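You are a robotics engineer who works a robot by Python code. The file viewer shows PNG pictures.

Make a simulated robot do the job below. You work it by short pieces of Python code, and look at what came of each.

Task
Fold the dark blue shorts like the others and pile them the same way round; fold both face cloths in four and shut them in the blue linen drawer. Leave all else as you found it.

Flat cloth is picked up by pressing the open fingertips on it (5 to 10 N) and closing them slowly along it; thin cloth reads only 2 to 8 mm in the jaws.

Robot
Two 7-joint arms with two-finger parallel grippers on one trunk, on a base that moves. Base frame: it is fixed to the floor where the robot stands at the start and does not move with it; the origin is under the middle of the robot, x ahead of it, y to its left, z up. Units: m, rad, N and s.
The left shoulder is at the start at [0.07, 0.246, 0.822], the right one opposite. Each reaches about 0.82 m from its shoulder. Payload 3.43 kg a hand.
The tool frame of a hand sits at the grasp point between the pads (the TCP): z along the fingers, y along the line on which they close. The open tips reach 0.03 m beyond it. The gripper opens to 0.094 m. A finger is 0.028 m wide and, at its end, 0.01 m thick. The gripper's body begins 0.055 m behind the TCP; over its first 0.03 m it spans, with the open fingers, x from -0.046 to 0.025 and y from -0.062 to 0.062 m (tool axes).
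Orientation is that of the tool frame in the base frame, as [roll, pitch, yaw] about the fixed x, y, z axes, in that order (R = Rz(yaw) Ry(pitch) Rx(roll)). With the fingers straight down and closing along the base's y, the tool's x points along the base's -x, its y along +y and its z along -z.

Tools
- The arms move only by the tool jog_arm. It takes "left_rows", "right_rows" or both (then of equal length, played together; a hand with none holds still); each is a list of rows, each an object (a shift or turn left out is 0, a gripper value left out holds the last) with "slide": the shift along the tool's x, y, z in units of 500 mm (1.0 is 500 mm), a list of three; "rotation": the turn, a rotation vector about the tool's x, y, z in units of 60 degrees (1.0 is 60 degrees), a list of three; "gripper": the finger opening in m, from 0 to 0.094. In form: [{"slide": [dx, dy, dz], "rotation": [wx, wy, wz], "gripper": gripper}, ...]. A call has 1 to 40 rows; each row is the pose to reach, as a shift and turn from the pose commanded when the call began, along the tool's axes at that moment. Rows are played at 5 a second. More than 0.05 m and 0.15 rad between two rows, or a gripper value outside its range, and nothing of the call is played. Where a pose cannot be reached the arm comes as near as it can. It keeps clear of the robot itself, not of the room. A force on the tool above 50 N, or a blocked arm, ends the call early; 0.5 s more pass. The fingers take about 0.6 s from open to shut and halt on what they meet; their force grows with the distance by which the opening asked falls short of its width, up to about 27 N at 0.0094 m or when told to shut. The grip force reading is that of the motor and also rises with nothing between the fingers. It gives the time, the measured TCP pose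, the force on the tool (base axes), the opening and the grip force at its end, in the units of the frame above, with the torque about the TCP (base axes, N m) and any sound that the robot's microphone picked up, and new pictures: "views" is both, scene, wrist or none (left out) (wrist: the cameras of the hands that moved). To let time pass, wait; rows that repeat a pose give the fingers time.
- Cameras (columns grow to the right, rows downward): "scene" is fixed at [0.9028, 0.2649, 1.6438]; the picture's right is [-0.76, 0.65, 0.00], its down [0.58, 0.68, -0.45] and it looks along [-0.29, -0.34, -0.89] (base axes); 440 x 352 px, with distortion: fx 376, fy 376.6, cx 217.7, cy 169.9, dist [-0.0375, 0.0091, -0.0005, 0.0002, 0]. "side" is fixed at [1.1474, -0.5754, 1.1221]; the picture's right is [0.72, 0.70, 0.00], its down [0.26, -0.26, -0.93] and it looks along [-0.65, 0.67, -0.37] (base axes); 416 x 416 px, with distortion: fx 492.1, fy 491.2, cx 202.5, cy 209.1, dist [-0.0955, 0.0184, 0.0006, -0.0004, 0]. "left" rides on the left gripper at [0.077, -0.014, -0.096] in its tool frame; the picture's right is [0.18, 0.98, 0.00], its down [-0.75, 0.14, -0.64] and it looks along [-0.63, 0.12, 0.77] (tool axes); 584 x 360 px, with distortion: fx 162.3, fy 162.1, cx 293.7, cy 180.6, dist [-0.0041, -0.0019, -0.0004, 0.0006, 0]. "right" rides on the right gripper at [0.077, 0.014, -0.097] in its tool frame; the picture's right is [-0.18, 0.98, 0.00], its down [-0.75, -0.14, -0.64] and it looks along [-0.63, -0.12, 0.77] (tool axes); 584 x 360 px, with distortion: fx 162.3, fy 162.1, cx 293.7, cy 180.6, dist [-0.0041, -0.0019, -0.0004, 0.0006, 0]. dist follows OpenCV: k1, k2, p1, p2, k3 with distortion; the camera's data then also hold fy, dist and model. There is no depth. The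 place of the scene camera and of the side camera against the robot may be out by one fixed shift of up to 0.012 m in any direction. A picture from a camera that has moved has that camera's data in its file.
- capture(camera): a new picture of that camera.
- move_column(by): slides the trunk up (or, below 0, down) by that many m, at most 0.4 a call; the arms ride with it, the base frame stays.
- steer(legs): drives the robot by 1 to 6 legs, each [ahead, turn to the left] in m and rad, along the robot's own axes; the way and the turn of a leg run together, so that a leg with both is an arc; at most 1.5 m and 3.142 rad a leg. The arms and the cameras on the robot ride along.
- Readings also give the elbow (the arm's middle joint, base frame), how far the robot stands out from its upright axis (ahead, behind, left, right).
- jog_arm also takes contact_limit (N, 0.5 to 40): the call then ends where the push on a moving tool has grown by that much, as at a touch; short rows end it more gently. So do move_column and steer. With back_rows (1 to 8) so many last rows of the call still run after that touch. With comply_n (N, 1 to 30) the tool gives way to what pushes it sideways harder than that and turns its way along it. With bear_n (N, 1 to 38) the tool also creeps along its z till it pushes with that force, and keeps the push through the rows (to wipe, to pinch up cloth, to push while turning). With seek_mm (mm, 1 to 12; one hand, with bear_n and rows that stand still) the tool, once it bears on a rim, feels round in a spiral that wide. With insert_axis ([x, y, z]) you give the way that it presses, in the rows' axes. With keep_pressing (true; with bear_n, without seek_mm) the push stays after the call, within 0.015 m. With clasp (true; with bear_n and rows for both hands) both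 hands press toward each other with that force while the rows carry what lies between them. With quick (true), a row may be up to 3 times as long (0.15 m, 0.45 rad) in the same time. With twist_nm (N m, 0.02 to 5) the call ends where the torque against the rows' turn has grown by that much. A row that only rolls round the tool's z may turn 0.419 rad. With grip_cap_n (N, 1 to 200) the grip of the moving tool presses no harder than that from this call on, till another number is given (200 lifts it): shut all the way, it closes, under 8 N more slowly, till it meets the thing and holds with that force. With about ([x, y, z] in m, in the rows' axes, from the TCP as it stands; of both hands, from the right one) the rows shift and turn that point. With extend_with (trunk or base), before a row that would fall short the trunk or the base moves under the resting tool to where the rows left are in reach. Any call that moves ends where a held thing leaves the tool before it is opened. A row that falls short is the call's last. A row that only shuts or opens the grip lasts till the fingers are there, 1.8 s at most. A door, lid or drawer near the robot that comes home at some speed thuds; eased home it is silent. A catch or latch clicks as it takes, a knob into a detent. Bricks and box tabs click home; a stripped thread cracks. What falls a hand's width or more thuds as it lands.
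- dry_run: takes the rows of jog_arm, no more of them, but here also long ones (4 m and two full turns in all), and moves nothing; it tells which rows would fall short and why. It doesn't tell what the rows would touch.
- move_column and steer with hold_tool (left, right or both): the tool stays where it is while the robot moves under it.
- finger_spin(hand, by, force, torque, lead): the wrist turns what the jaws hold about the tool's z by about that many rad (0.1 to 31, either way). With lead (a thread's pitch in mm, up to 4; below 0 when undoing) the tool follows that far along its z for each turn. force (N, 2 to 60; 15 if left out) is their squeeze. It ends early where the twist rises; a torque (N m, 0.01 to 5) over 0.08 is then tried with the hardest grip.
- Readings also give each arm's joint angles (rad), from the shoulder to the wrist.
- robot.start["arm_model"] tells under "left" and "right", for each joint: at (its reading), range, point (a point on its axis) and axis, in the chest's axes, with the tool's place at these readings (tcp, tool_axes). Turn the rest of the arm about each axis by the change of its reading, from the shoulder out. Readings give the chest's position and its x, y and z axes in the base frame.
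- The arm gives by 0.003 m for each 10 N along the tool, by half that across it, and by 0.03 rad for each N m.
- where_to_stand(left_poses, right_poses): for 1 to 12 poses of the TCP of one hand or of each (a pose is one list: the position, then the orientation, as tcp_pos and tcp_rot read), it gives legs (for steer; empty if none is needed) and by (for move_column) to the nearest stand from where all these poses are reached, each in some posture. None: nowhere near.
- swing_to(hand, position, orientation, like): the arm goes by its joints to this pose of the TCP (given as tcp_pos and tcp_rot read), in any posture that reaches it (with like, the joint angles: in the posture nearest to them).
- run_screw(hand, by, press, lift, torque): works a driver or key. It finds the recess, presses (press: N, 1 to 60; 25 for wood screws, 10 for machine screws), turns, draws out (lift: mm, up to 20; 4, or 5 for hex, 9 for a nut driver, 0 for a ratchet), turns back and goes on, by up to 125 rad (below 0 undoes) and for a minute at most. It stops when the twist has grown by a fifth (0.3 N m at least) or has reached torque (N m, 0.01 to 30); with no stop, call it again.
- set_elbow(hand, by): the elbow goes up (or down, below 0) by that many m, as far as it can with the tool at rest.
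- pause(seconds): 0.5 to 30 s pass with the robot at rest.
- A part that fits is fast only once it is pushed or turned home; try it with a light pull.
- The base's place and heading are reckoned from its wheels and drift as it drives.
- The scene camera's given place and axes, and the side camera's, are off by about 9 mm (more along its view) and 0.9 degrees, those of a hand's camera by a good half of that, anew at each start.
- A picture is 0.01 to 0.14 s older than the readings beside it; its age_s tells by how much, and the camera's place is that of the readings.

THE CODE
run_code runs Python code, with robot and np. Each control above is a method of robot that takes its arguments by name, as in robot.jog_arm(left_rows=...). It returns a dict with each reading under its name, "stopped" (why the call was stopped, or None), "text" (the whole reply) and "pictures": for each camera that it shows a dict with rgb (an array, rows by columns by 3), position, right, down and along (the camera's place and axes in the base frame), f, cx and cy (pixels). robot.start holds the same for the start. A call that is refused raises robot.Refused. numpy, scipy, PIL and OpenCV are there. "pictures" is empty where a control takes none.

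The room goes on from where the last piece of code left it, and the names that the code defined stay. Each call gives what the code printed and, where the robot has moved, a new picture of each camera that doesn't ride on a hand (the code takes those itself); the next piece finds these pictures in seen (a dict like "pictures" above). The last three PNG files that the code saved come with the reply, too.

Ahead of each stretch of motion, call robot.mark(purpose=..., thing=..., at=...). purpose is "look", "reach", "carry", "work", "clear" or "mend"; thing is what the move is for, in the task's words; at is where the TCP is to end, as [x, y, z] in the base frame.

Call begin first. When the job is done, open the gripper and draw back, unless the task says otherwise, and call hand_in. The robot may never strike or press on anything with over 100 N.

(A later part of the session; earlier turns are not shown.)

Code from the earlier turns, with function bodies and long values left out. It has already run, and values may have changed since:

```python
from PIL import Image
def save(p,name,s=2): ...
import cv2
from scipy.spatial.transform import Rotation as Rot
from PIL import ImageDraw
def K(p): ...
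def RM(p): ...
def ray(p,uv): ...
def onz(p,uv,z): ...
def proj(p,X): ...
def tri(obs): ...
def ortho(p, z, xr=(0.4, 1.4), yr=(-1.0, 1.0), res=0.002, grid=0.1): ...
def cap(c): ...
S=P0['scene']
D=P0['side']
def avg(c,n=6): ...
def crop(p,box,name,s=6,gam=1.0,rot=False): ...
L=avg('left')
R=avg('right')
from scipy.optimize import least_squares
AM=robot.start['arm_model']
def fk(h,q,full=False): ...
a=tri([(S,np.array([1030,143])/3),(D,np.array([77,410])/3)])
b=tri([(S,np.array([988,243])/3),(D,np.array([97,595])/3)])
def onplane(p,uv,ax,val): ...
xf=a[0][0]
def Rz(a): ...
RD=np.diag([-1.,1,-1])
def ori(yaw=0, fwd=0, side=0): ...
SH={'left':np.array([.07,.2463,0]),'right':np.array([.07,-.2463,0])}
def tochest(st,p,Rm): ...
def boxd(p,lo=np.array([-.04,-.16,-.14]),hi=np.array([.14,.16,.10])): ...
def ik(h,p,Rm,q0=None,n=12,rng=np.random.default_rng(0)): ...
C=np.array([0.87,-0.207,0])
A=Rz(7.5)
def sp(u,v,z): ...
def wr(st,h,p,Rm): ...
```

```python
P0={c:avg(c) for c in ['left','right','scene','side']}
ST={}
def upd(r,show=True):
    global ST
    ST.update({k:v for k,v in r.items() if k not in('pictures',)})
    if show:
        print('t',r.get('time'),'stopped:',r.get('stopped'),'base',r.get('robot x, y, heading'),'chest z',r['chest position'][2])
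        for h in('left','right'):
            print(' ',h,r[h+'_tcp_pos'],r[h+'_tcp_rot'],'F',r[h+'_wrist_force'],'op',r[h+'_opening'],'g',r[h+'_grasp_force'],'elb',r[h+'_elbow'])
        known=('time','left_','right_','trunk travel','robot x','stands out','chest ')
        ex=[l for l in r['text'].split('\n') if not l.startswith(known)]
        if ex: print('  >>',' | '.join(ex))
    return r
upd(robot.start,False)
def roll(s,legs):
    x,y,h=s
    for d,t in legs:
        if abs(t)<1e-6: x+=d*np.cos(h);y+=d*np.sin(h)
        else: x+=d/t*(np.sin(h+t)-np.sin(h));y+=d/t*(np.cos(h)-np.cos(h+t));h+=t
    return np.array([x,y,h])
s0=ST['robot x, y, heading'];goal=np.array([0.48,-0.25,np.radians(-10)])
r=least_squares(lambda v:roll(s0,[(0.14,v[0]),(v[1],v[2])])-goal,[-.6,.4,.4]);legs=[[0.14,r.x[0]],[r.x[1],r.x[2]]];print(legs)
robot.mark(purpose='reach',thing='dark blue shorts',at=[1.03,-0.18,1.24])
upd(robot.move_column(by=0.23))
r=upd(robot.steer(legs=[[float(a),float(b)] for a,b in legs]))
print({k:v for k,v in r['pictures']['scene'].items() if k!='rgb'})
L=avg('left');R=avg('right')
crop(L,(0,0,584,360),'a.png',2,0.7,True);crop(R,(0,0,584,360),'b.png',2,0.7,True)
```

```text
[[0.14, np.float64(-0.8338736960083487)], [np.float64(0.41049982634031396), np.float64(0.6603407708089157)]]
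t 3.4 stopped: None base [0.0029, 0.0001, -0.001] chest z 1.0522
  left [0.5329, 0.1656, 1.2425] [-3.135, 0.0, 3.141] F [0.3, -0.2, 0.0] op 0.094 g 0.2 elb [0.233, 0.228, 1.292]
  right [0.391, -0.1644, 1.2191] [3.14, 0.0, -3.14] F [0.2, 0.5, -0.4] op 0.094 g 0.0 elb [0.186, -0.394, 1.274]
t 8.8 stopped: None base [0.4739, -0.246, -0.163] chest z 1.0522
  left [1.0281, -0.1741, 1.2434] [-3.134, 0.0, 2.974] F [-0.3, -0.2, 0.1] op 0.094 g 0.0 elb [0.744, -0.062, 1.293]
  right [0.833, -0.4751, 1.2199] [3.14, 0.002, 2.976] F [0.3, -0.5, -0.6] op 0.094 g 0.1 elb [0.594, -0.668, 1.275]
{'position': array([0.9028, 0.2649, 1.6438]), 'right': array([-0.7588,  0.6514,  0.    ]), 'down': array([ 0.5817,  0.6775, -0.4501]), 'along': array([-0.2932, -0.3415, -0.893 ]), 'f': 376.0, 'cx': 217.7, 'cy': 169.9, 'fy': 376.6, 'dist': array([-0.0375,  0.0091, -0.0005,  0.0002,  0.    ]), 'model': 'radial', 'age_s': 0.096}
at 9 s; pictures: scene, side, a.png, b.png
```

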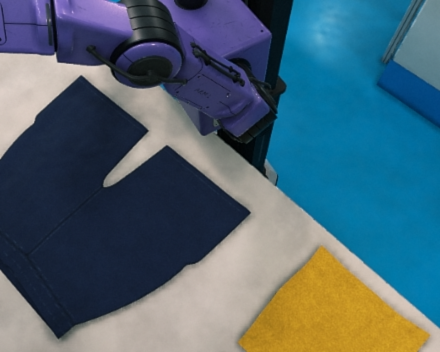

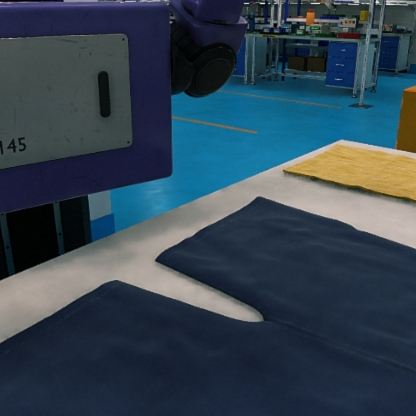

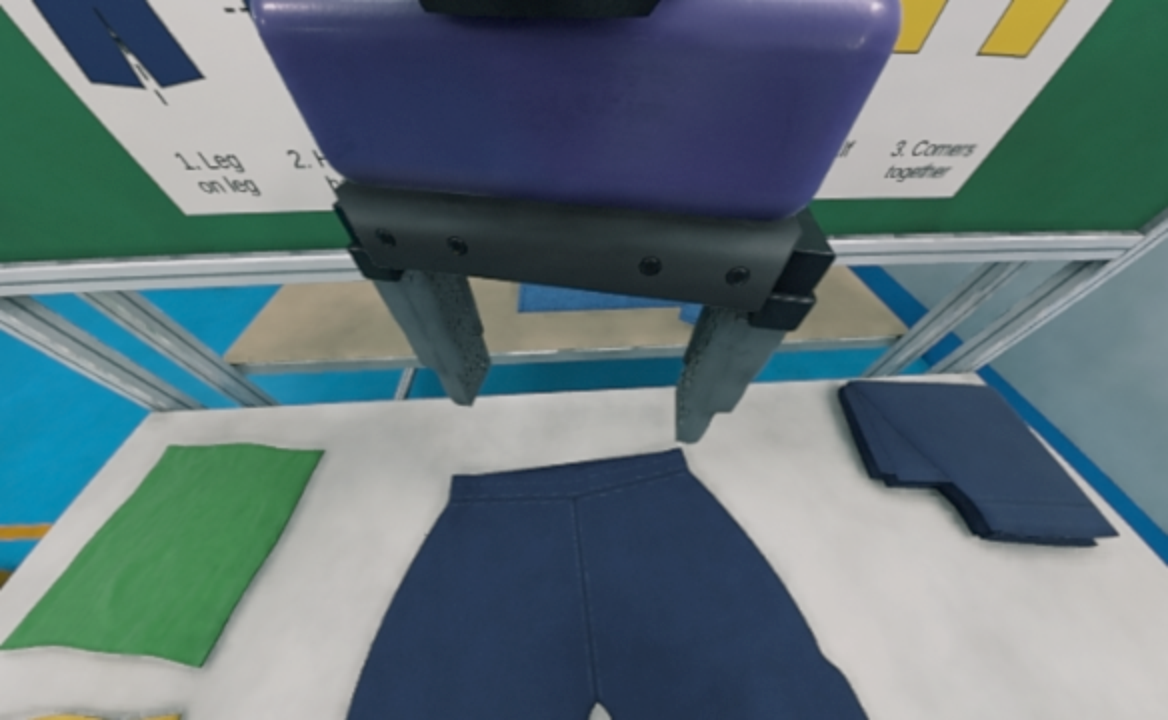

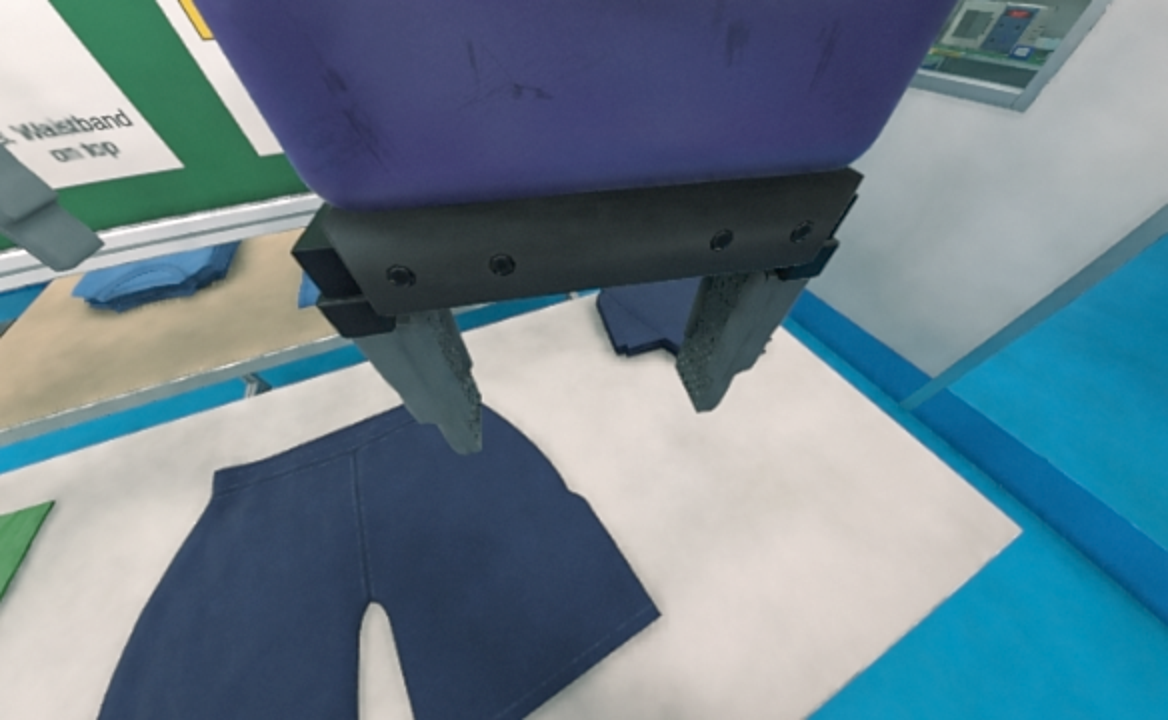

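```python
P1={'left':L,'right':R}
crop(L,(10,70,185,190),'a.png',7,0.55,True)
def gam(p,g): q=dict(p);q['rgb']=((p['rgb']/255.)**g*255).astype('u1');return q
ortho(gam(L,.6),0.83,xr=(0.8,1.45),yr=(-1.2,-0.5),res=0.0008).save('b.png')
a=ortho(gam(L,.7),0.808,xr=(0.5,1.45),yr=(-1.2,0.7),res=0.002);b=ortho(gam(R,.7),0.808,xr=(0.5,1.45),yr=(-1.2,0.7),res=0.002)
im=Image.new('RGB',(a.width,a.height*2));im.paste(a,(0,0));im.paste(b,(0,a.height));im.save('c.png')
```

```text
at 9 s; pictures: a.png, b.png, c.png
```

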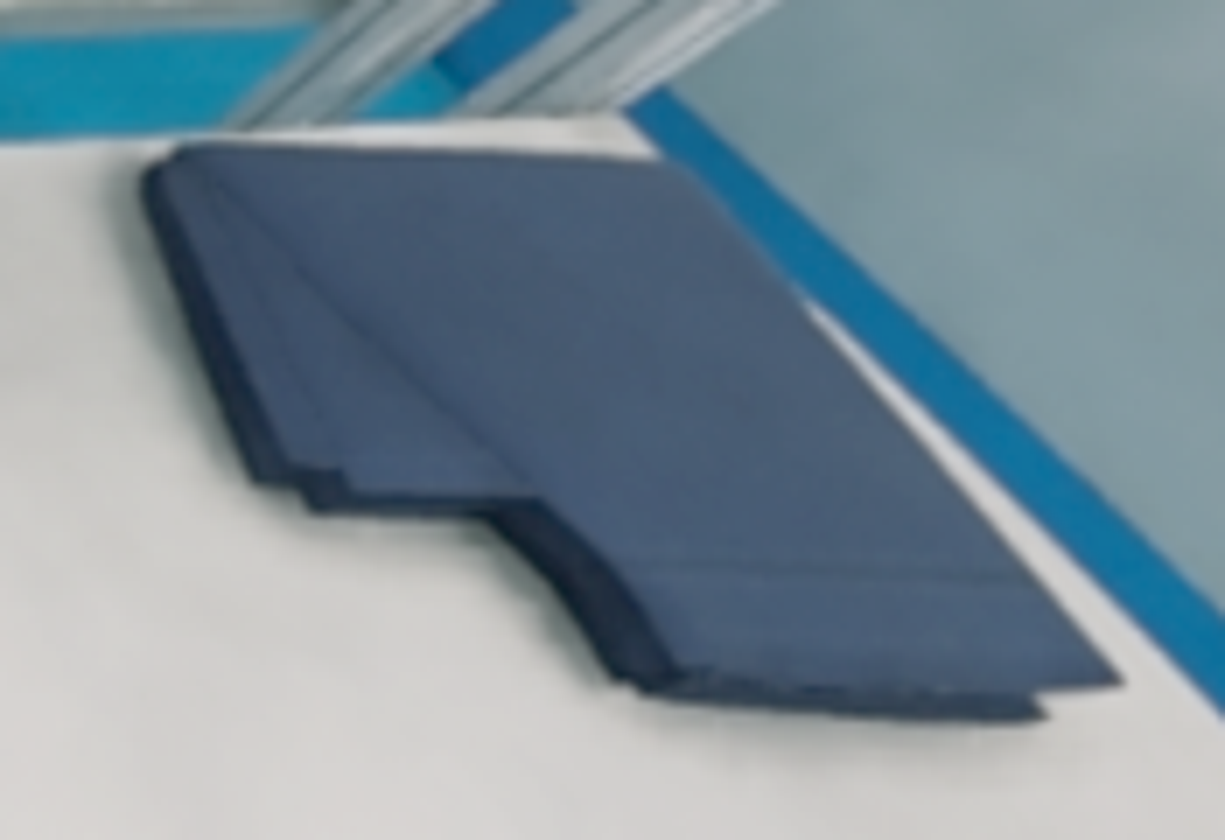

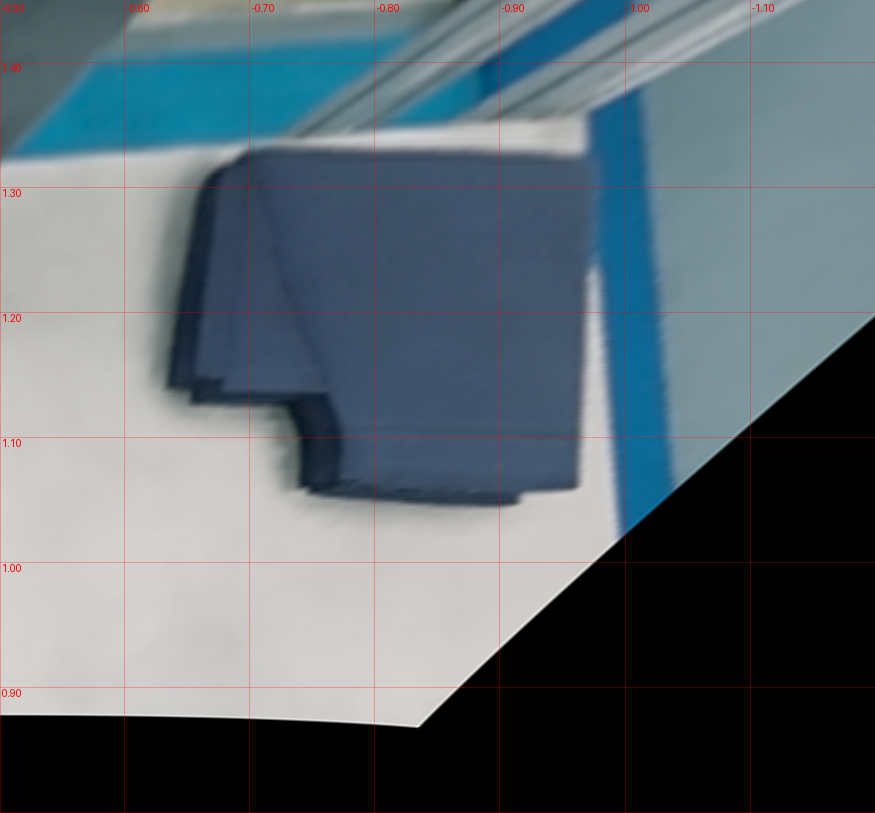

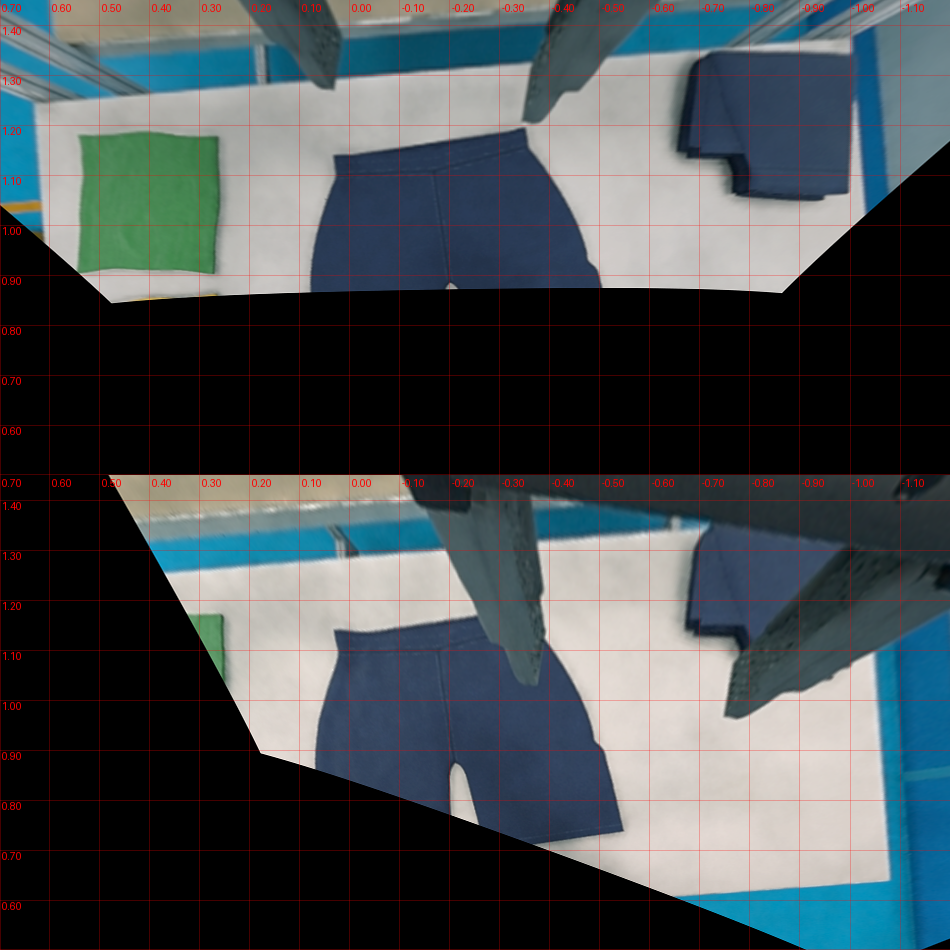

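```python
def rp(x,y,s=2): return [584-x/s-0.5,360-y/s-0.5]   # pixel in rotated, scaled full picture
print('pile hem notch',tri([(L,rp(886,486)),(R,rp(631,357))]))
print('waist left',tri([(L,rp(452,476)),(R,rp(214,471))]))
print('crotch',tri([(L,rp(598,702)),(R,rp(375,602))]))
print('green fr',tri([(L,rp(325,450)),(R,rp(54,501))]))
print('waist centre',tri([(L,rp(576,497)),(R,rp(352,452))]))
def planeview(p,o,ex,ey,w,h,res):
    a,b=np.meshgrid(np.arange(0,w,res),np.arange(0,h,res));P=np.array(o)+a.reshape(-1,1)*ex+b.reshape(-1,1)*ey
    uv,z=proj(p,P);c=(P-np.array(p['position']))@RM(p).T;uv[(z<0.02)|((c[:,0]**2+c[:,1]**2)>6*z*z)]=-9
    return Image.fromarray(cv2.remap(p['rgb'],uv[:,0].reshape(a.shape).astype('f4'),uv[:,1].reshape(a.shape).astype('f4'),cv2.INTER_CUBIC))
TA=Rz(4.0);tx=TA[:,0];ty=TA[:,1]
for xb in (1.29,1.31,1.33):
    def onb(p,uv):
        d=ray(p,uv);o=np.array(p['position']);return (o+d*(((np.array([xb,0,0])-o)@tx)/(d@tx))[:,None]).round(3)
    print(xb,onb(L,[rp(187,214),rp(952,197),rp(0,290),rp(1100,258)]).tolist(),onb(R,[rp(184,167),rp(259,156),rp(0,285),rp(300,220)]).tolist())
def board(p,xb=1.31): return planeview(p,np.array([xb,0,1.7])+ty*0.7,-ty,np.array([0,0,-1.]),1.7,0.75,0.0015)
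a=board(L);b=board(R);im=Image.new('RGB',(a.width,a.height*2));im.paste(a,(0,0));im.paste(b,(0,a.height));im.save('a.png')
```

```text
pile hem notch (array([ 1.15100025, -0.70914354,  0.77153986]), [array([-0.5,  0.6]), array([ 0.2, -0.6])])
waist left (array([1.13912813, 0.03260887, 0.81043936]), [array([-0.3,  0.3]), array([ 0.3, -0.3])])
crotch (array([ 0.88159315, -0.20103737,  0.7769025 ]), [array([ 0.2, -0.6]), array([-0.3,  0.5])])
green fr (array([1.18504737, 0.27881979, 0.79178272]), [array([ 0.2, -0.2]), array([-0.4,  0.3])])
waist centre (array([ 1.11073836, -0.16754692,  0.79753657]), [array([ 0.5, -0.8]), array([-0.5,  0.9])])
1.29 [[1.273, 0.24, 1.178], [1.331, -0.591, 1.181], [1.252, 0.548, 1.093], [1.352, -0.894, 1.097]] [[1.301, -0.159, 1.176], [1.306, -0.234, 1.176], [1.284, 0.092, 1.09], [1.306, -0.232, 1.096]]
1.31 [[1.292, 0.263, 1.168], [1.353, -0.615, 1.172], [1.269, 0.589, 1.079], [1.375, -0.935, 1.084]] [[1.32, -0.148, 1.171], [1.326, -0.226, 1.171], [1.302, 0.111, 1.081], [1.326, -0.224, 1.088]]
1.33 [[1.31, 0.287, 1.159], [1.375, -0.638, 1.163], [1.286, 0.63, 1.064], [1.398, -0.975, 1.07]] [[1.34, -0.138, 1.166], [1.345, -0.219, 1.166], [1.321, 0.13, 1.073], [1.345, -0.216, 1.08]]
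at 9 s; pictures: a.png
```

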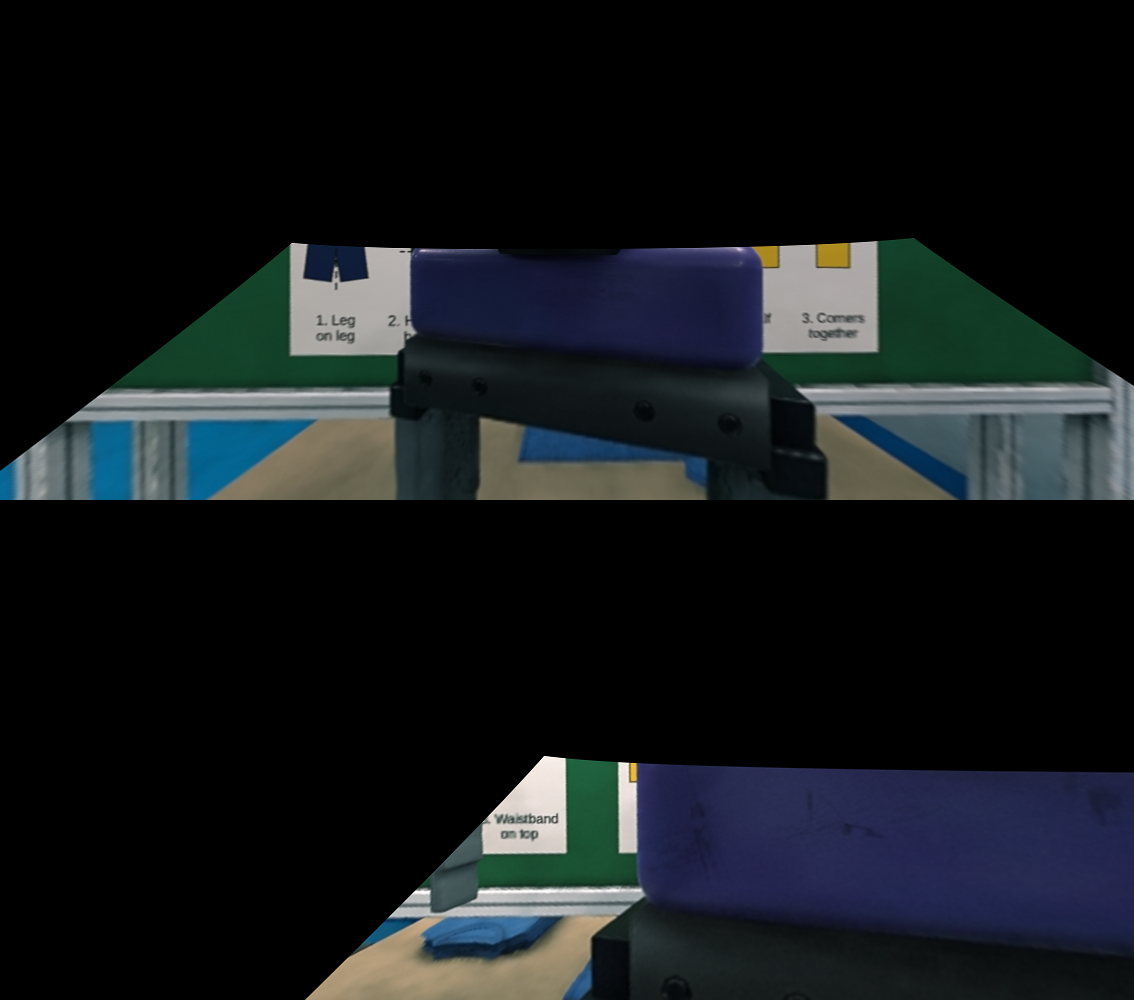

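```python
def rod(a,t):
    Kx=np.array([[0,-a[2],a[1]],[a[2],0,-a[0]],[-a[1],a[0],0]]);return np.eye(3)+np.sin(t)[:,None,None]*Kx+(1-np.cos(t))[:,None,None]*(Kx@Kx)
def fkb(h,Q):
    m=AM[h];n=len(Q);Rr=np.tile(np.eye(3),(n,1,1));t=np.zeros((n,3));pts=[];axs=[]
    for i in range(7):
        p=np.array(m['point'][i]);a=np.array(m['axis'][i]);a=a/np.linalg.norm(a)
        pts.append(Rr@p+t);axs.append(Rr@a)
        Ri=rod(a,Q[:,i]-m['at'][i]);t=t+np.einsum('nij,nj->ni',Rr,p-Ri@p);Rr=Rr@Ri
    return Rr@np.array(m['tcp'])+t,Rr@np.array(m['tool_axes']).T,np.stack(pts,1),np.stack(axs,1)
def ikb(h,p,Rm,Q=None,n=60,it=50,seed=0):
    lo,hi=np.array(AM[h]['range']).T;lo=lo+.03;hi=hi-.03
    if Q is None: Q=np.random.default_rng(seed).uniform(lo,hi,(n,7))
    Q=np.array(Q,float).reshape(-1,7)
    for k in range(it):
        a,b,pts,axs=fkb(h,Q)
        e=np.c_[(p-a)*3,Rot.from_matrix(Rm@b.transpose(0,2,1)).as_rotvec()]
        J=np.concatenate([np.cross(axs,a[:,None]-pts)*3,axs],2).transpose(0,2,1)
        def step(J): return np.einsum('nji,nj->ni',J,np.linalg.solve(J@J.transpose(0,2,1)+np.eye(6)*0.002,e[...,None])[...,0])
        dq=step(J);blk=((Q<=lo+1e-6)&(dq<0))|((Q>=hi-1e-6)&(dq>0));dq=step(J*(~blk)[:,None,:])
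        dq*=np.minimum(1,0.5/(np.abs(dq).max(1)+1e-9))[:,None];Q=np.clip(Q+dq,lo,hi)
    a,b,pts,axs=fkb(h,Q);err=np.linalg.norm(p-a,axis=1)+0.2*Rot.from_matrix(Rm@b.transpose(0,2,1)).magnitude()
    return Q,err,pts
def spheres(pts,p,Rm):
    n=len(pts);Sx=[];r=[]
    for t in(.5,.75,1): Sx.append(pts[:,1]+(pts[:,3]-pts[:,1])*t);r.append(.05)
    for t in(.25,.5,.75,1): Sx.append(pts[:,3]+(pts[:,5]-pts[:,3])*t);r.append(.05)
    for v,rr in(([0,0,-.12],.06),([0,0,-.07],.06),([0,0,0],.03),([.07,0,-.1],.03)): Sx.append(np.tile(p+Rm@v,(n,1)));r.append(rr)
    return np.stack(Sx,1),np.array(r)
def body_clear(Sx,r):
    d=boxd(Sx)-r;d2=boxd(Sx,np.array([.015,-.035,.1]),np.array([.085,.035,.5]))-r
    return np.minimum(d,d2).min(1)
def feas(st,h,p,Rm,ztab=0.81):
    a,b=tochest(st,p,Rm)
    if np.linalg.norm(a-.19*b[:,2]-SH[h])>0.625: return None
    Q,err,pts=ikb(h,a,b,n=30,it=35);ok=err<0.003
    if not ok.any(): return None
    Sx,r=spheres(pts[ok],a,b);c=body_clear(Sx,r);c=np.minimum(c,(Sx[:,:7,2]+st[3]-ztab-.05).min(1))
    return Q[ok],Sx,r,c
def pair(st,pl,Rl,pr,Rr):
    a=feas(st,'left',pl,Rl);b=feas(st,'right',pr,Rr)
    if a is None or b is None: return ('L' if a is None else '')+('R' if b is None else '')
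    d=(np.linalg.norm(a[1][:,None,:,None]-b[1][None,:,None,:],axis=-1)-a[2][:,None]-b[2][None,:]).min((2,3))
    d=np.minimum(d,np.minimum(a[3][:,None],b[3][None,:]));return round(float(d.max()),3)
def tp(tip,Rm): return np.array(tip)-0.03*Rm[:,2]
import time;t0=time.time()
def evalA(st,f0=25):
    o=[]
    Rl=ori(7.5,f0);Rr=ori(7.5,0);o.append(pair(st,tp(sp(.265,-.18,.805),Rl),Rl,tp(sp(-.16,-.295,.805),Rr),Rr))
    o.append(pair(st,tp(sp(.265,0,.96),Rl),Rl,tp(sp(-.16,0,1.06),Rr),Rr))
    Rl=ori(7.5,f0,-15);o.append(pair(st,tp(sp(.265,.18,.82),Rl),Rl,tp(sp(-.16,.295,.82),Rr),Rr))
    return o
for st in [(0.474,-0.246,-9.3,1.05),(0.47,-0.1,-30,1.05),(0.45,-0.05,-40,1.05),(0.42,0.0,-40,1.05),(0.40,0.03,-40,1.05),(0.37,0.08,-40,1.05),(0.40,0.08,-30,1.05),(0.40,0.05,-20,1.05),(0.40,0.05,-20,1.2),(0.42,-0.05,-5,1.2),(0.42,0.0,-20,1.2)]:
    print(st,evalA(st),evalA(st,40))
print(time.time()-t0)
```

```text
(0.474, -0.246, -9.3, 1.05) ['R', 0.017, 'R'] ['R', 0.017, 'R']
(0.47, -0.1, -30, 1.05) [0.063, 0.057, 'R'] [0.069, 0.057, 'R']
(0.45, -0.05, -40, 1.05) [0.075, 0.072, 'R'] [0.082, 0.072, 'R']
(0.42, 0.0, -40, 1.05) ['L', 0.079, 'R'] ['L', 0.079, 'R']
(0.4, 0.03, -40, 1.05) ['L', 0.08, 'R'] ['L', 0.08, 'R']
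(0.37, 0.08, -40, 1.05) ['L', 0.072, 0.022] ['L', 0.08, 0.022]
(0.4, 0.08, -30, 1.05) ['L', 'L', 0.018] ['L', 0.056, 0.018]
(0.4, 0.05, -20, 1.05) ['L', 'L', 0.019] ['L', 'L', 0.019]
(0.4, 0.05, -20, 1.2) ['L', 'L', 0.045] ['L', 'L', 0.045]
(0.42, -0.05, -5, 1.2) ['L', 'L', 0.032] ['L', 0.02, 0.032]
(0.42, 0.0, -20, 1.2) ['L', 0.05, 0.025] ['L', 0.063, 0.025]
1.9455835819244385
at 9 s; pictures: none, as the robot has not moved
```

```python
def evalO(st,opt,f0=30,sideE=0,sideH=0):
    def pr(pw,Rw,ph,Rh):
        return pair(st,tp(pw,Rw),Rw,tp(ph,Rh),Rh) if opt=='A' else pair(st,tp(ph,Rh),Rh,tp(pw,Rw),Rw)
    o=[pr(sp(.265,-.18,.805),ori(7.5,f0),sp(-.16,-.295,.805),ori(7.5,0))]
    o.append(pr(sp(.265,0,.96),ori(7.5,f0),sp(-.16,0,1.06),ori(7.5,0)))
    o.append(pr(sp(.265,.18,.82),ori(7.5,f0,sideE),sp(-.16,.295,.82),ori(7.5,0,sideH)))
    return o
t0=time.time()
for z in (1.05,1.2):
  for hd in (-50,-35,-20):
    for x in (0.36,0.42,0.48):
        print('A',z,hd,x,[(y,evalO((x,y,hd,z),'A',30,-15)) for y in(-0.12,-0.05,0.02,0.09)])
for z in (1.05,1.2):
  for hd in (65,50,35):
    for x in (0.44,0.50,0.55):
        print('B',z,hd,x,[(y,evalO((x,y,hd,z),'B',30,0,-20)) for y in(-0.62,-0.55,-0.48,-0.41)])
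print(time.time()-t0)
# column's front left edge, from two side pictures
def inrobot(p,st): 
    q=dict(p);Q=Rz(st[2]).T;q['position']=Q@(np.array(p['position'])-[st[0],st[1],0])
    for k in('right','down','along'): q[k]=Q@np.array(p[k])
    return q
D1=avg('side')
a=inrobot(D,(0.003,0,0));b=inrobot(D1,(0.474,-0.246,-9.34))
d1=ray(a,[211/3,690/3])[0];d2=ray(b,[90,215])[0]
t=np.linalg.solve(np.c_[d1[:2],-d2[:2]],b['position'][:2]-a['position'][:2]);print('column edge',a['position']+d1*t[0])
crop(D1,(0,150,200,300),'a.png',5,0.45);crop(avg('scene'),(180,0,340,220),'b.png',4,0.45)
```

```text
A 1.05 -50 0.36 [(-0.12, [0.058, 0.001, 'R']), (-0.05, [0.057, 0.02, 'R']), (0.02, ['LR', 0.036, 'R']), (0.09, ['LR', 0.047, 'R'])]
A 1.05 -50 0.42 [(-0.12, [0.084, 0.019, 'R']), (-0.05, [0.086, 0.041, 'R']), (0.02, ['L', 0.058, 'R']), (0.09, ['L', 0.071, -0.026])]
A 1.05 -50 0.48 [(-0.12, [0.105, 0.032, 'R']), (-0.05, [0.108, 0.058, 'R']), (0.02, [0.09, 0.078, 'R']), (0.09, ['L', 0.091, -0.057])]
A 1.05 -35 0.36 [(-0.12, ['L', 0.039, 'R']), (-0.05, ['L', 0.061, 'R']), (0.02, ['L', 0.079, 'R']), (0.09, ['L', 'L', 0.034])]
A 1.05 -35 0.42 [(-0.12, [0.086, 0.053, 'R']), (-0.05, ['L', 0.076, 'R']), (0.02, ['L', 0.096, -0.03]), (0.09, ['L', 0.071, 0.0])]
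A 1.05 -35 0.48 [(-0.12, [0.097, 0.042, 'R']), (-0.05, [0.062, 0.078, 'R']), (0.02, ['L', 0.111, -0.06]), (0.09, ['L', 0.084, -0.03])]
A 1.05 -20 0.36 [(-0.12, ['L', 0.077, 'R']), (-0.05, ['L', 'L', 0.013]), (0.02, ['L', 'L', 0.037]), (0.09, ['L', 'L', 0.065])]
A 1.05 -20 0.42 [(-0.12, ['L', 0.086, 'R']), (-0.05, ['L', 0.078, -0.028]), (0.02, ['L', 0.034, -0.01]), (0.09, ['L', 'L', 0.014])]
A 1.05 -20 0.48 [(-0.12, [0.031, 0.036, 'R']), (-0.05, ['L', 0.056, 'R']), (0.02, ['L', 0.059, -0.034]), (0.09, ['L', 'L', -0.03])]
A 1.2 -50 0.36 [(-0.12, [0.04, 0.015, 'R']), (-0.05, ['L', 0.037, 'R']), (0.02, ['LR', 0.051, 'R']), (0.09, ['LR', 0.064, 'R'])]
A 1.2 -50 0.42 [(-0.12, [0.071, 0.034, 'R']), (-0.05, [0.074, 0.05, 'R']), (0.02, ['L', 0.069, 'R']), (0.09, ['LR', 0.083, -0.0])]
A 1.2 -50 0.48 [(-0.12, [0.096, 0.024, 'R']), (-0.05, [0.099, 0.07, 'R']), (0.02, ['L', 0.088, -0.024]), (0.09, ['L', 0.104, -0.03])]
A 1.2 -35 0.36 [(-0.12, ['L', 0.053, 'R']), (-0.05, ['L', 0.075, 'R']), (0.02, ['L', 0.093, -0.005]), (0.09, ['LR', 'L', 0.027])]
A 1.2 -35 0.42 [(-0.12, ['L', 0.065, 'R']), (-0.05, ['L', 0.088, 'R']), (0.02, ['L', 0.108, 0.001]), (0.09, ['L', 0.076, 0.034])]
A 1.2 -35 0.48 [(-0.12, [0.08, 0.03, 'R']), (-0.05, ['L', 0.07, -0.029]), (0.02, ['L', 0.11, -0.03]), (0.09, ['L', 0.087, -0.012])]
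A 1.2 -20 0.36 [(-0.12, ['L', 0.089, 'R']), (-0.05, ['L', 0.055, 0.001]), (0.02, ['L', 'L', 0.03]), (0.09, ['L', 'L', 0.058])]
A 1.2 -20 0.42 [(-0.12, ['L', 0.079, 'R']), (-0.05, ['L', 0.081, 0.005]), (0.02, ['L', 0.043, 0.033]), (0.09, ['L', 'L', 0.058])]
A 1.2 -20 0.48 [(-0.12, ['L', 0.022, 'R']), (-0.05, ['L', 0.046, -0.026]), (0.02, ['L', 0.063, -0.017]), (0.09, ['L', 'L', 0.004])]
B 1.05 65 0.44 [(-0.62, ['L', 0.041, 'LR']), (-0.55, ['L', 0.037, 'LR']), (-0.48, ['L', 0.028, 0.054]), (-0.41, ['L', 0.014, 0.074])]
B 1.05 65 0.5 [(-0.62, [-0.012, 0.067, 'LR']), (-0.55, ['L', 0.062, 'LR']), (-0.48, ['L', 0.051, 0.087]), (-0.41, ['L', 0.035, 0.098])]
B 1.05 65 0.55 [(-0.62, [-0.03, 0.086, 'LR']), (-0.55, ['L', 0.08, 0.074]), (-0.48, ['L', 0.069, 0.106]), (-0.41, ['L', 0.034, 0.115])]
B 1.05 50 0.44 [(-0.62, [0.029, 'R', 'LR']), (-0.55, ['L', 0.079, 'R']), (-0.48, ['L', 0.066, 'R']), (-0.41, ['L', 0.048, 0.082])]
B 1.05 50 0.5 [(-0.62, [0.015, 0.059, 'LR']), (-0.55, [-0.03, 0.099, 'R']), (-0.48, ['L', 0.084, 'R']), (-0.41, ['L', 0.063, 0.09])]
B 1.05 50 0.55 [(-0.62, [-0.017, 0.069, 'R']), (-0.55, [-0.049, 0.103, 'R']), (-0.48, ['L', 0.083, 0.048]), (-0.41, ['L', 0.035, 0.09])]
B 1.05 35 0.44 [(-0.62, [0.06, 'R', 'R']), (-0.55, [0.034, 'R', 'R']), (-0.48, [0.004, 0.067, 'R']), (-0.41, ['L', 0.082, 'R'])]
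B 1.05 35 0.5 [(-0.62, [0.03, 'R', 'R']), (-0.55, [-0.01, 'R', 'R']), (-0.48, [-0.03, 0.078, 'R']), (-0.41, ['L', 0.055, 'R'])]
B 1.05 35 0.55 [(-0.62, [-0.011, 'R', 'R']), (-0.55, [-0.03, 0.045, 'R']), (-0.48, [-0.059, 0.055, 'R']), (-0.41, ['L', 0.023, 0.024])]
B 1.2 65 0.44 [(-0.62, ['L', 0.056, 'LR']), (-0.55, ['L', 0.053, 'LR']), (-0.48, ['L', 0.038, 'LR']), (-0.41, ['L', 0.029, 0.06])]
B 1.2 65 0.5 [(-0.62, [0.007, 0.08, 'LR']), (-0.55, [-0.03, 0.072, 'LR']), (-0.48, ['L', 0.06, 0.071]), (-0.41, ['L', 0.047, 0.087])]
B 1.2 65 0.55 [(-0.62, [-0.001, 0.098, 'LR']), (-0.55, [-0.014, 0.091, 'LR']), (-0.48, [-0.024, 0.08, 0.094]), (-0.41, ['L', 0.026, 0.106])]
B 1.2 50 0.44 [(-0.62, [0.019, 'R', 'LR']), (-0.55, [-0.014, 0.093, 'LR']), (-0.48, ['L', 0.079, 'R']), (-0.41, ['L', 0.061, 'R'])]
B 1.2 50 0.5 [(-0.62, [0.034, 0.067, 'LR']), (-0.55, [0.007, 0.105, 'R']), (-0.48, ['L', 0.096, 'R']), (-0.41, ['L', 0.054, 0.071])]
B 1.2 50 0.55 [(-0.62, [0.024, 0.074, 'LR']), (-0.55, [-0.013, 0.106, 'R']), (-0.48, [-0.015, 0.075, 'R']), (-0.41, ['L', 0.022, 0.075])]
B 1.2 35 0.44 [(-0.62, [0.052, 'R', 'LR']), (-0.55, [0.026, 'R', 'R']), (-0.48, [-0.002, 0.072, 'R']), (-0.41, ['L', 0.094, 'R'])]
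B 1.2 35 0.5 [(-0.62, [0.063, 'R', 'R']), (-0.55, [0.035, 0.038, 'R']), (-0.48, [0.007, 0.081, 'R']), (-0.41, ['L', 0.046, 'R'])]
B 1.2 35 0.55 [(-0.62, [0.038, 'R', 'R']), (-0.55, [0.004, 0.05, 'R']), (-0.48, [-0.015, 'L', 'R']), (-0.41, [-0.027, 0.005, 'R'])]
12.091643810272217
column edge [-0.1033705   0.12374606  0.51336844]
at 9 s; pictures: a.png, b.png
```

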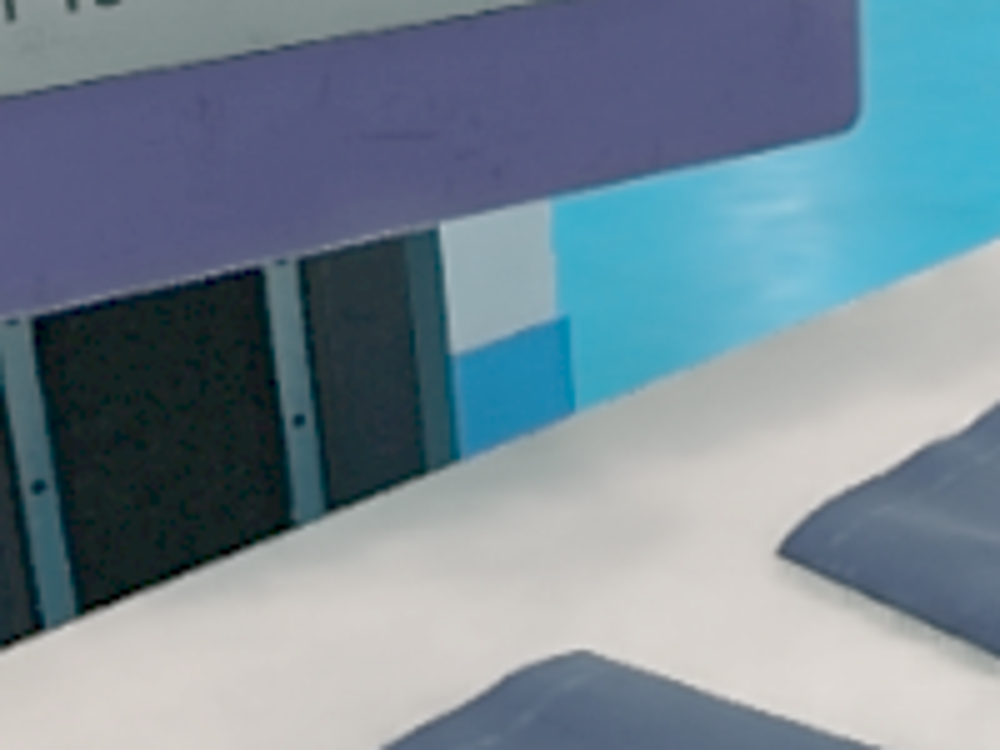

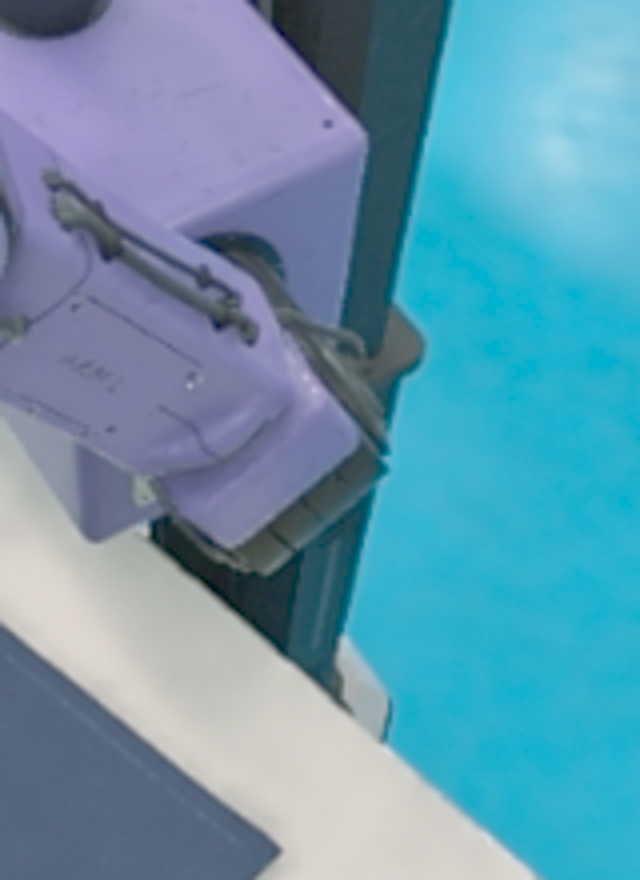

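```python
def tiles(items,name,half=12,s=10,cols=5,g=0.6):
    W=2*half*s;rows=(len(items)+cols-1)//cols;im=Image.new('RGB',(cols*(W+4),rows*(W+4)),'white')
    for i,(p,uv,lab) in enumerate(items):
        M=np.array([[1/s,0,uv[0]-(W/2-.5)/s],[0,1/s,uv[1]-(W/2-.5)/s]])
        a=cv2.warpAffine(gam(p,g)['rgb'],M,(W,W),flags=cv2.INTER_CUBIC|cv2.WARP_INVERSE_MAP)
        t=Image.fromarray(a);d=ImageDraw.Draw(t);c=W/2
        d.line([(c-6,c),(c+6,c)],fill='red');d.line([(c,c-6),(c,c+6)],fill='red');d.text((2,2),'%s %.1f %.1f'%(lab,uv[0],uv[1]),fill='magenta')
        im.paste(t,((i%cols)*(W+4),(i//cols)*(W+4)))
    im.save(name)
def pose(h,st=None):
    st=st or ST;return np.array(st[h+'_tcp_pos']),Rot.from_euler('xyz',st[h+'_tcp_rot']).as_matrix()
ST1=dict(ST)
def drawpts(p,X,box,name,s=6,g=0.5):
    a=gam(p,g)['rgb'][box[1]:box[3],box[0]:box[2]];im=Image.fromarray(a).resize((a.shape[1]*s,a.shape[0]*s),Image.BICUBIC);d=ImageDraw.Draw(im)
    for u,v in proj(p,X)[0]:
        x=(u-box[0]+.5)*s;y=(v-box[1]+.5)*s;d.ellipse([x-2,y-2,x+2,y+2],fill='red')
    if name: im.save(name)
    return im
def tips(h,st=None,w=0.014):
    p,Rm=pose(h,st);o=(st or ST)[h+'_opening']/2
    return np.array([p+Rm@[a,s*(o+b),0.03] for s in(-1,1) for a in(-w,w) for b in(0,.01)])
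a=drawpts(P1['left'],tips('left'),(200,110,400,200),None);b=drawpts(P1['right'],tips('right'),(200,110,400,200),None)
im=Image.new('RGB',(a.width,a.height*2));im.paste(a,(0,0));im.paste(b,(0,a.height));im.save('a.png')
X0=np.r_[tips('left',robot.start),tips('right',robot.start)]
drawpts(P0['side'],X0,(0,30,290,130),'b.png',4);drawpts(P0['scene'],X0,(230,20,380,210),'c.png',6)
```

```text
at 9 s; pictures: a.png, b.png, c.png
```

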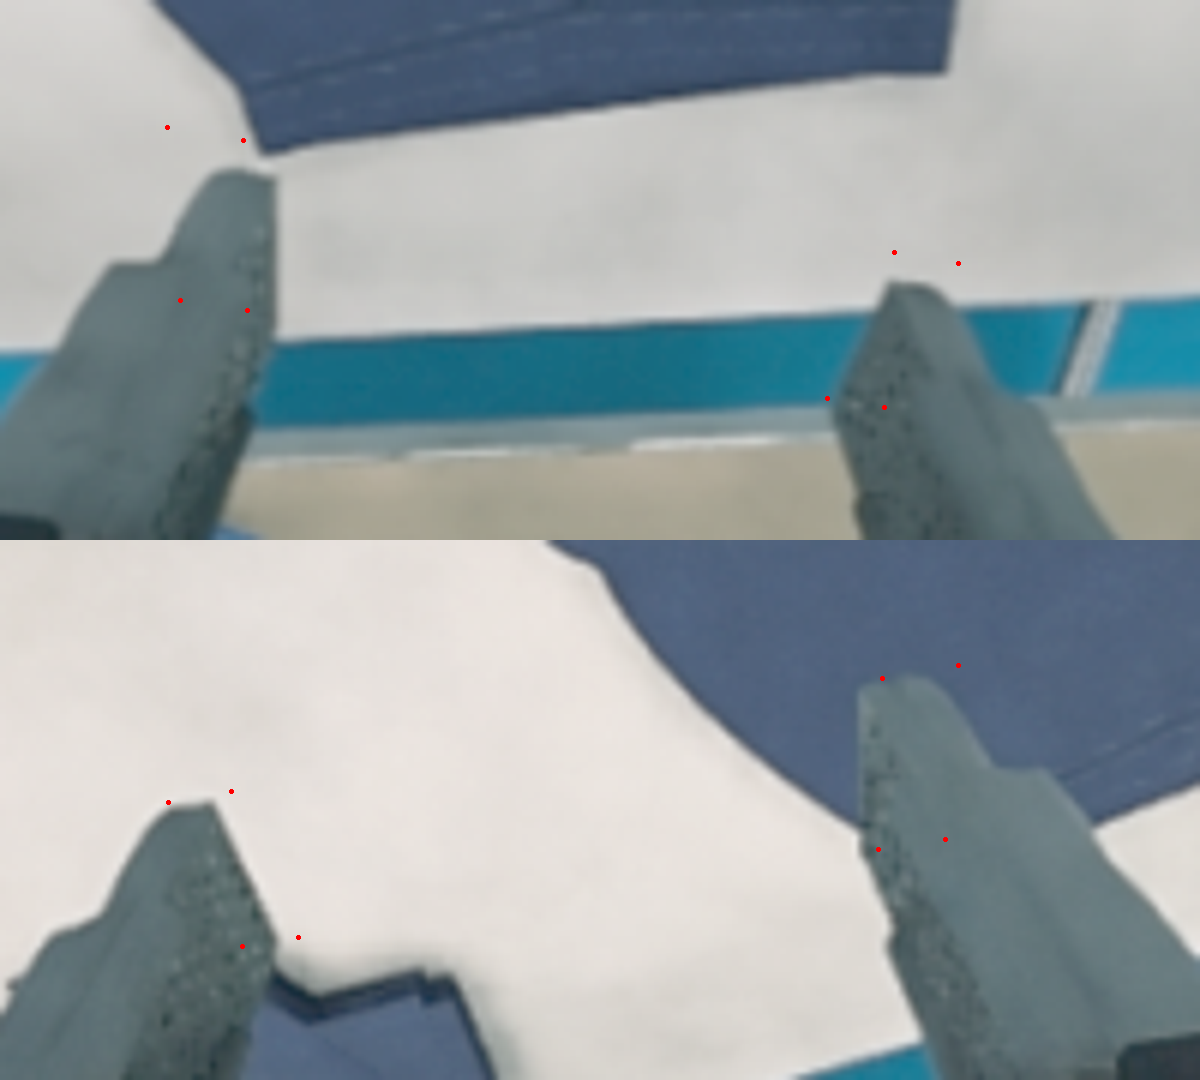

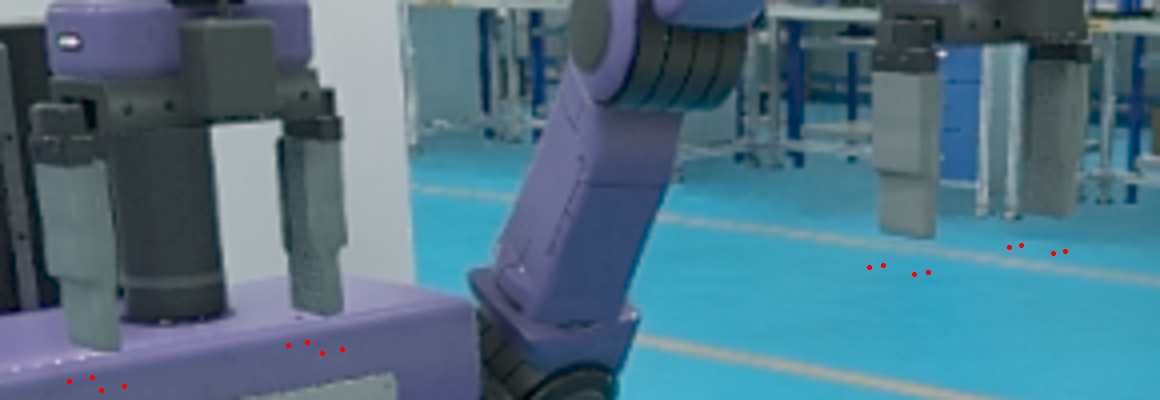

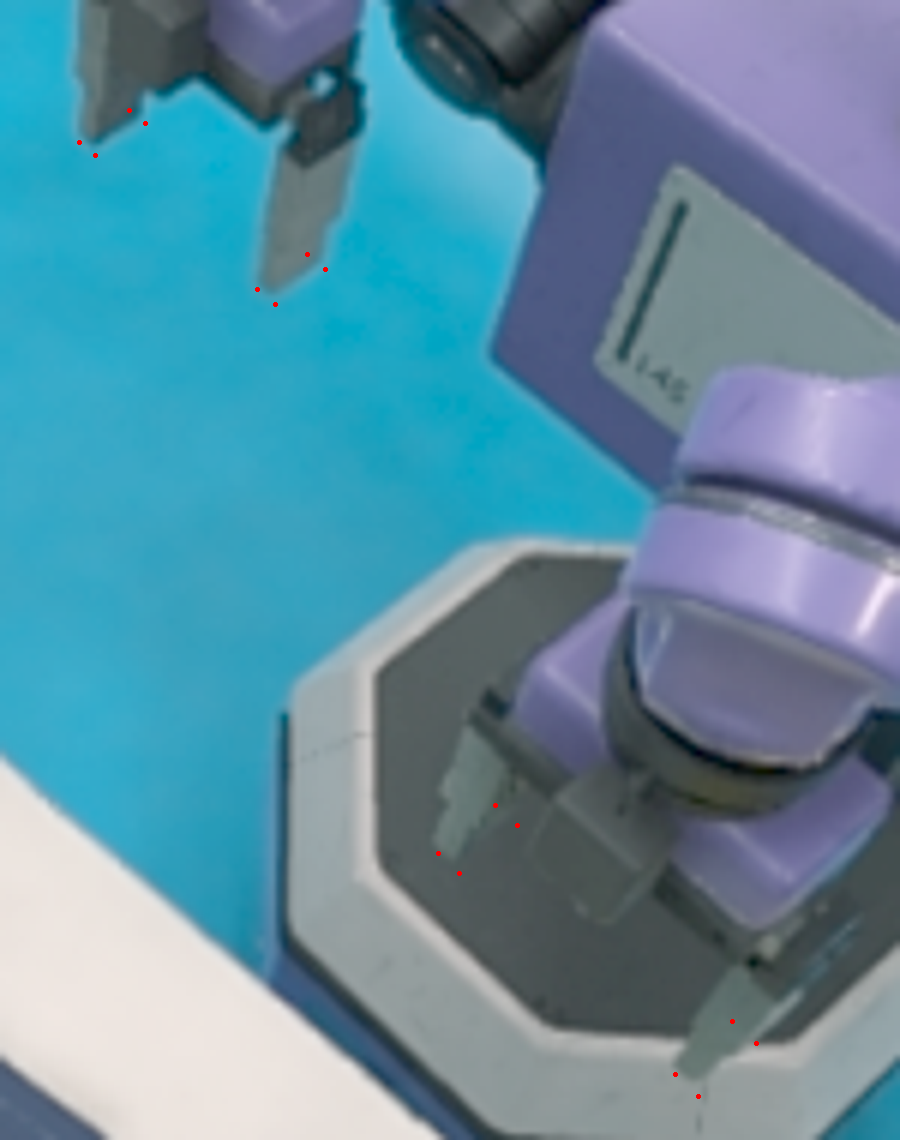

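```python
PIC={'S0':(P0['scene'],'scene',0),'D0':(P0['side'],'side',0),'L0':(P0['left'],'left',0),'R0':(P0['right'],'right',0),'L1':(P1['left'],'left',1),'R1':(P1['right'],'right',1)}
OB={
'hemLo':{'S0':[249.7,212],'D0':[259,196.5]},
'hemLi':{'S0':[166.5,145],'D0':[155.5,260],'L0':[120.7,147]},
'hemRi':{'S0':[148,130.3],'D0':[116,279.8],'L0':[89.5,146]},
'hemRo':{'S0':[81,75.3],'R1':rp(661,615)},
'crotch':{'S0':[103.5,185.5],'D0':[263.5,320],'L0':[149.3,204],'L1':rp(598,702),'R1':rp(375,602)},
'waistL':{'S0':[59,339],'L1':rp(452,476),'R1':rp(214,471)},
'waistR':{'L0':[137.5,253],'L1':[243.3,135.3]},
'waistC':{'S0':[28.5,254.5],'L1':rp(576,497),'R1':rp(352,452)},
'yNR':{'S0':[321,245],'D0':[282.7,170],'L0':[330.7,137],'R0':[498,161.7]},
'yNL':{'S0':[429.5,334],'D0':[337.5,144],'L0':[460,145.5]},
'yFR':{'S0':[237.7,342],'R0':[456,233],'L1':rp(181,714)},
'gNR':{'R0':[451,239],'L1':rp(203,667)},
'gFR':{'L1':rp(325,450),'R1':rp(54,501)},
'gNL':{'R0':[537,231.5],'L1':rp(2,648)},
'tNL':{'D0':[341,139.3],'L0':[501,135.5]},
'tNR':{'R0':[36.5,237],'R1':rp(1022,531)},
'pileH':{'L1':rp(886,486),'R1':rp(631,357),'L0':[35,235]},
}
items=[(PIC[k][0],uv,n+' '+k) for n in OB for k,uv in OB[n].items()]
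tiles(items[:24],'a.png',half=10,s=10,cols=6);tiles(items[24:],'b.png',half=10,s=10,cols=6)
```

```text
at 9 s; pictures: a.png, b.png
```

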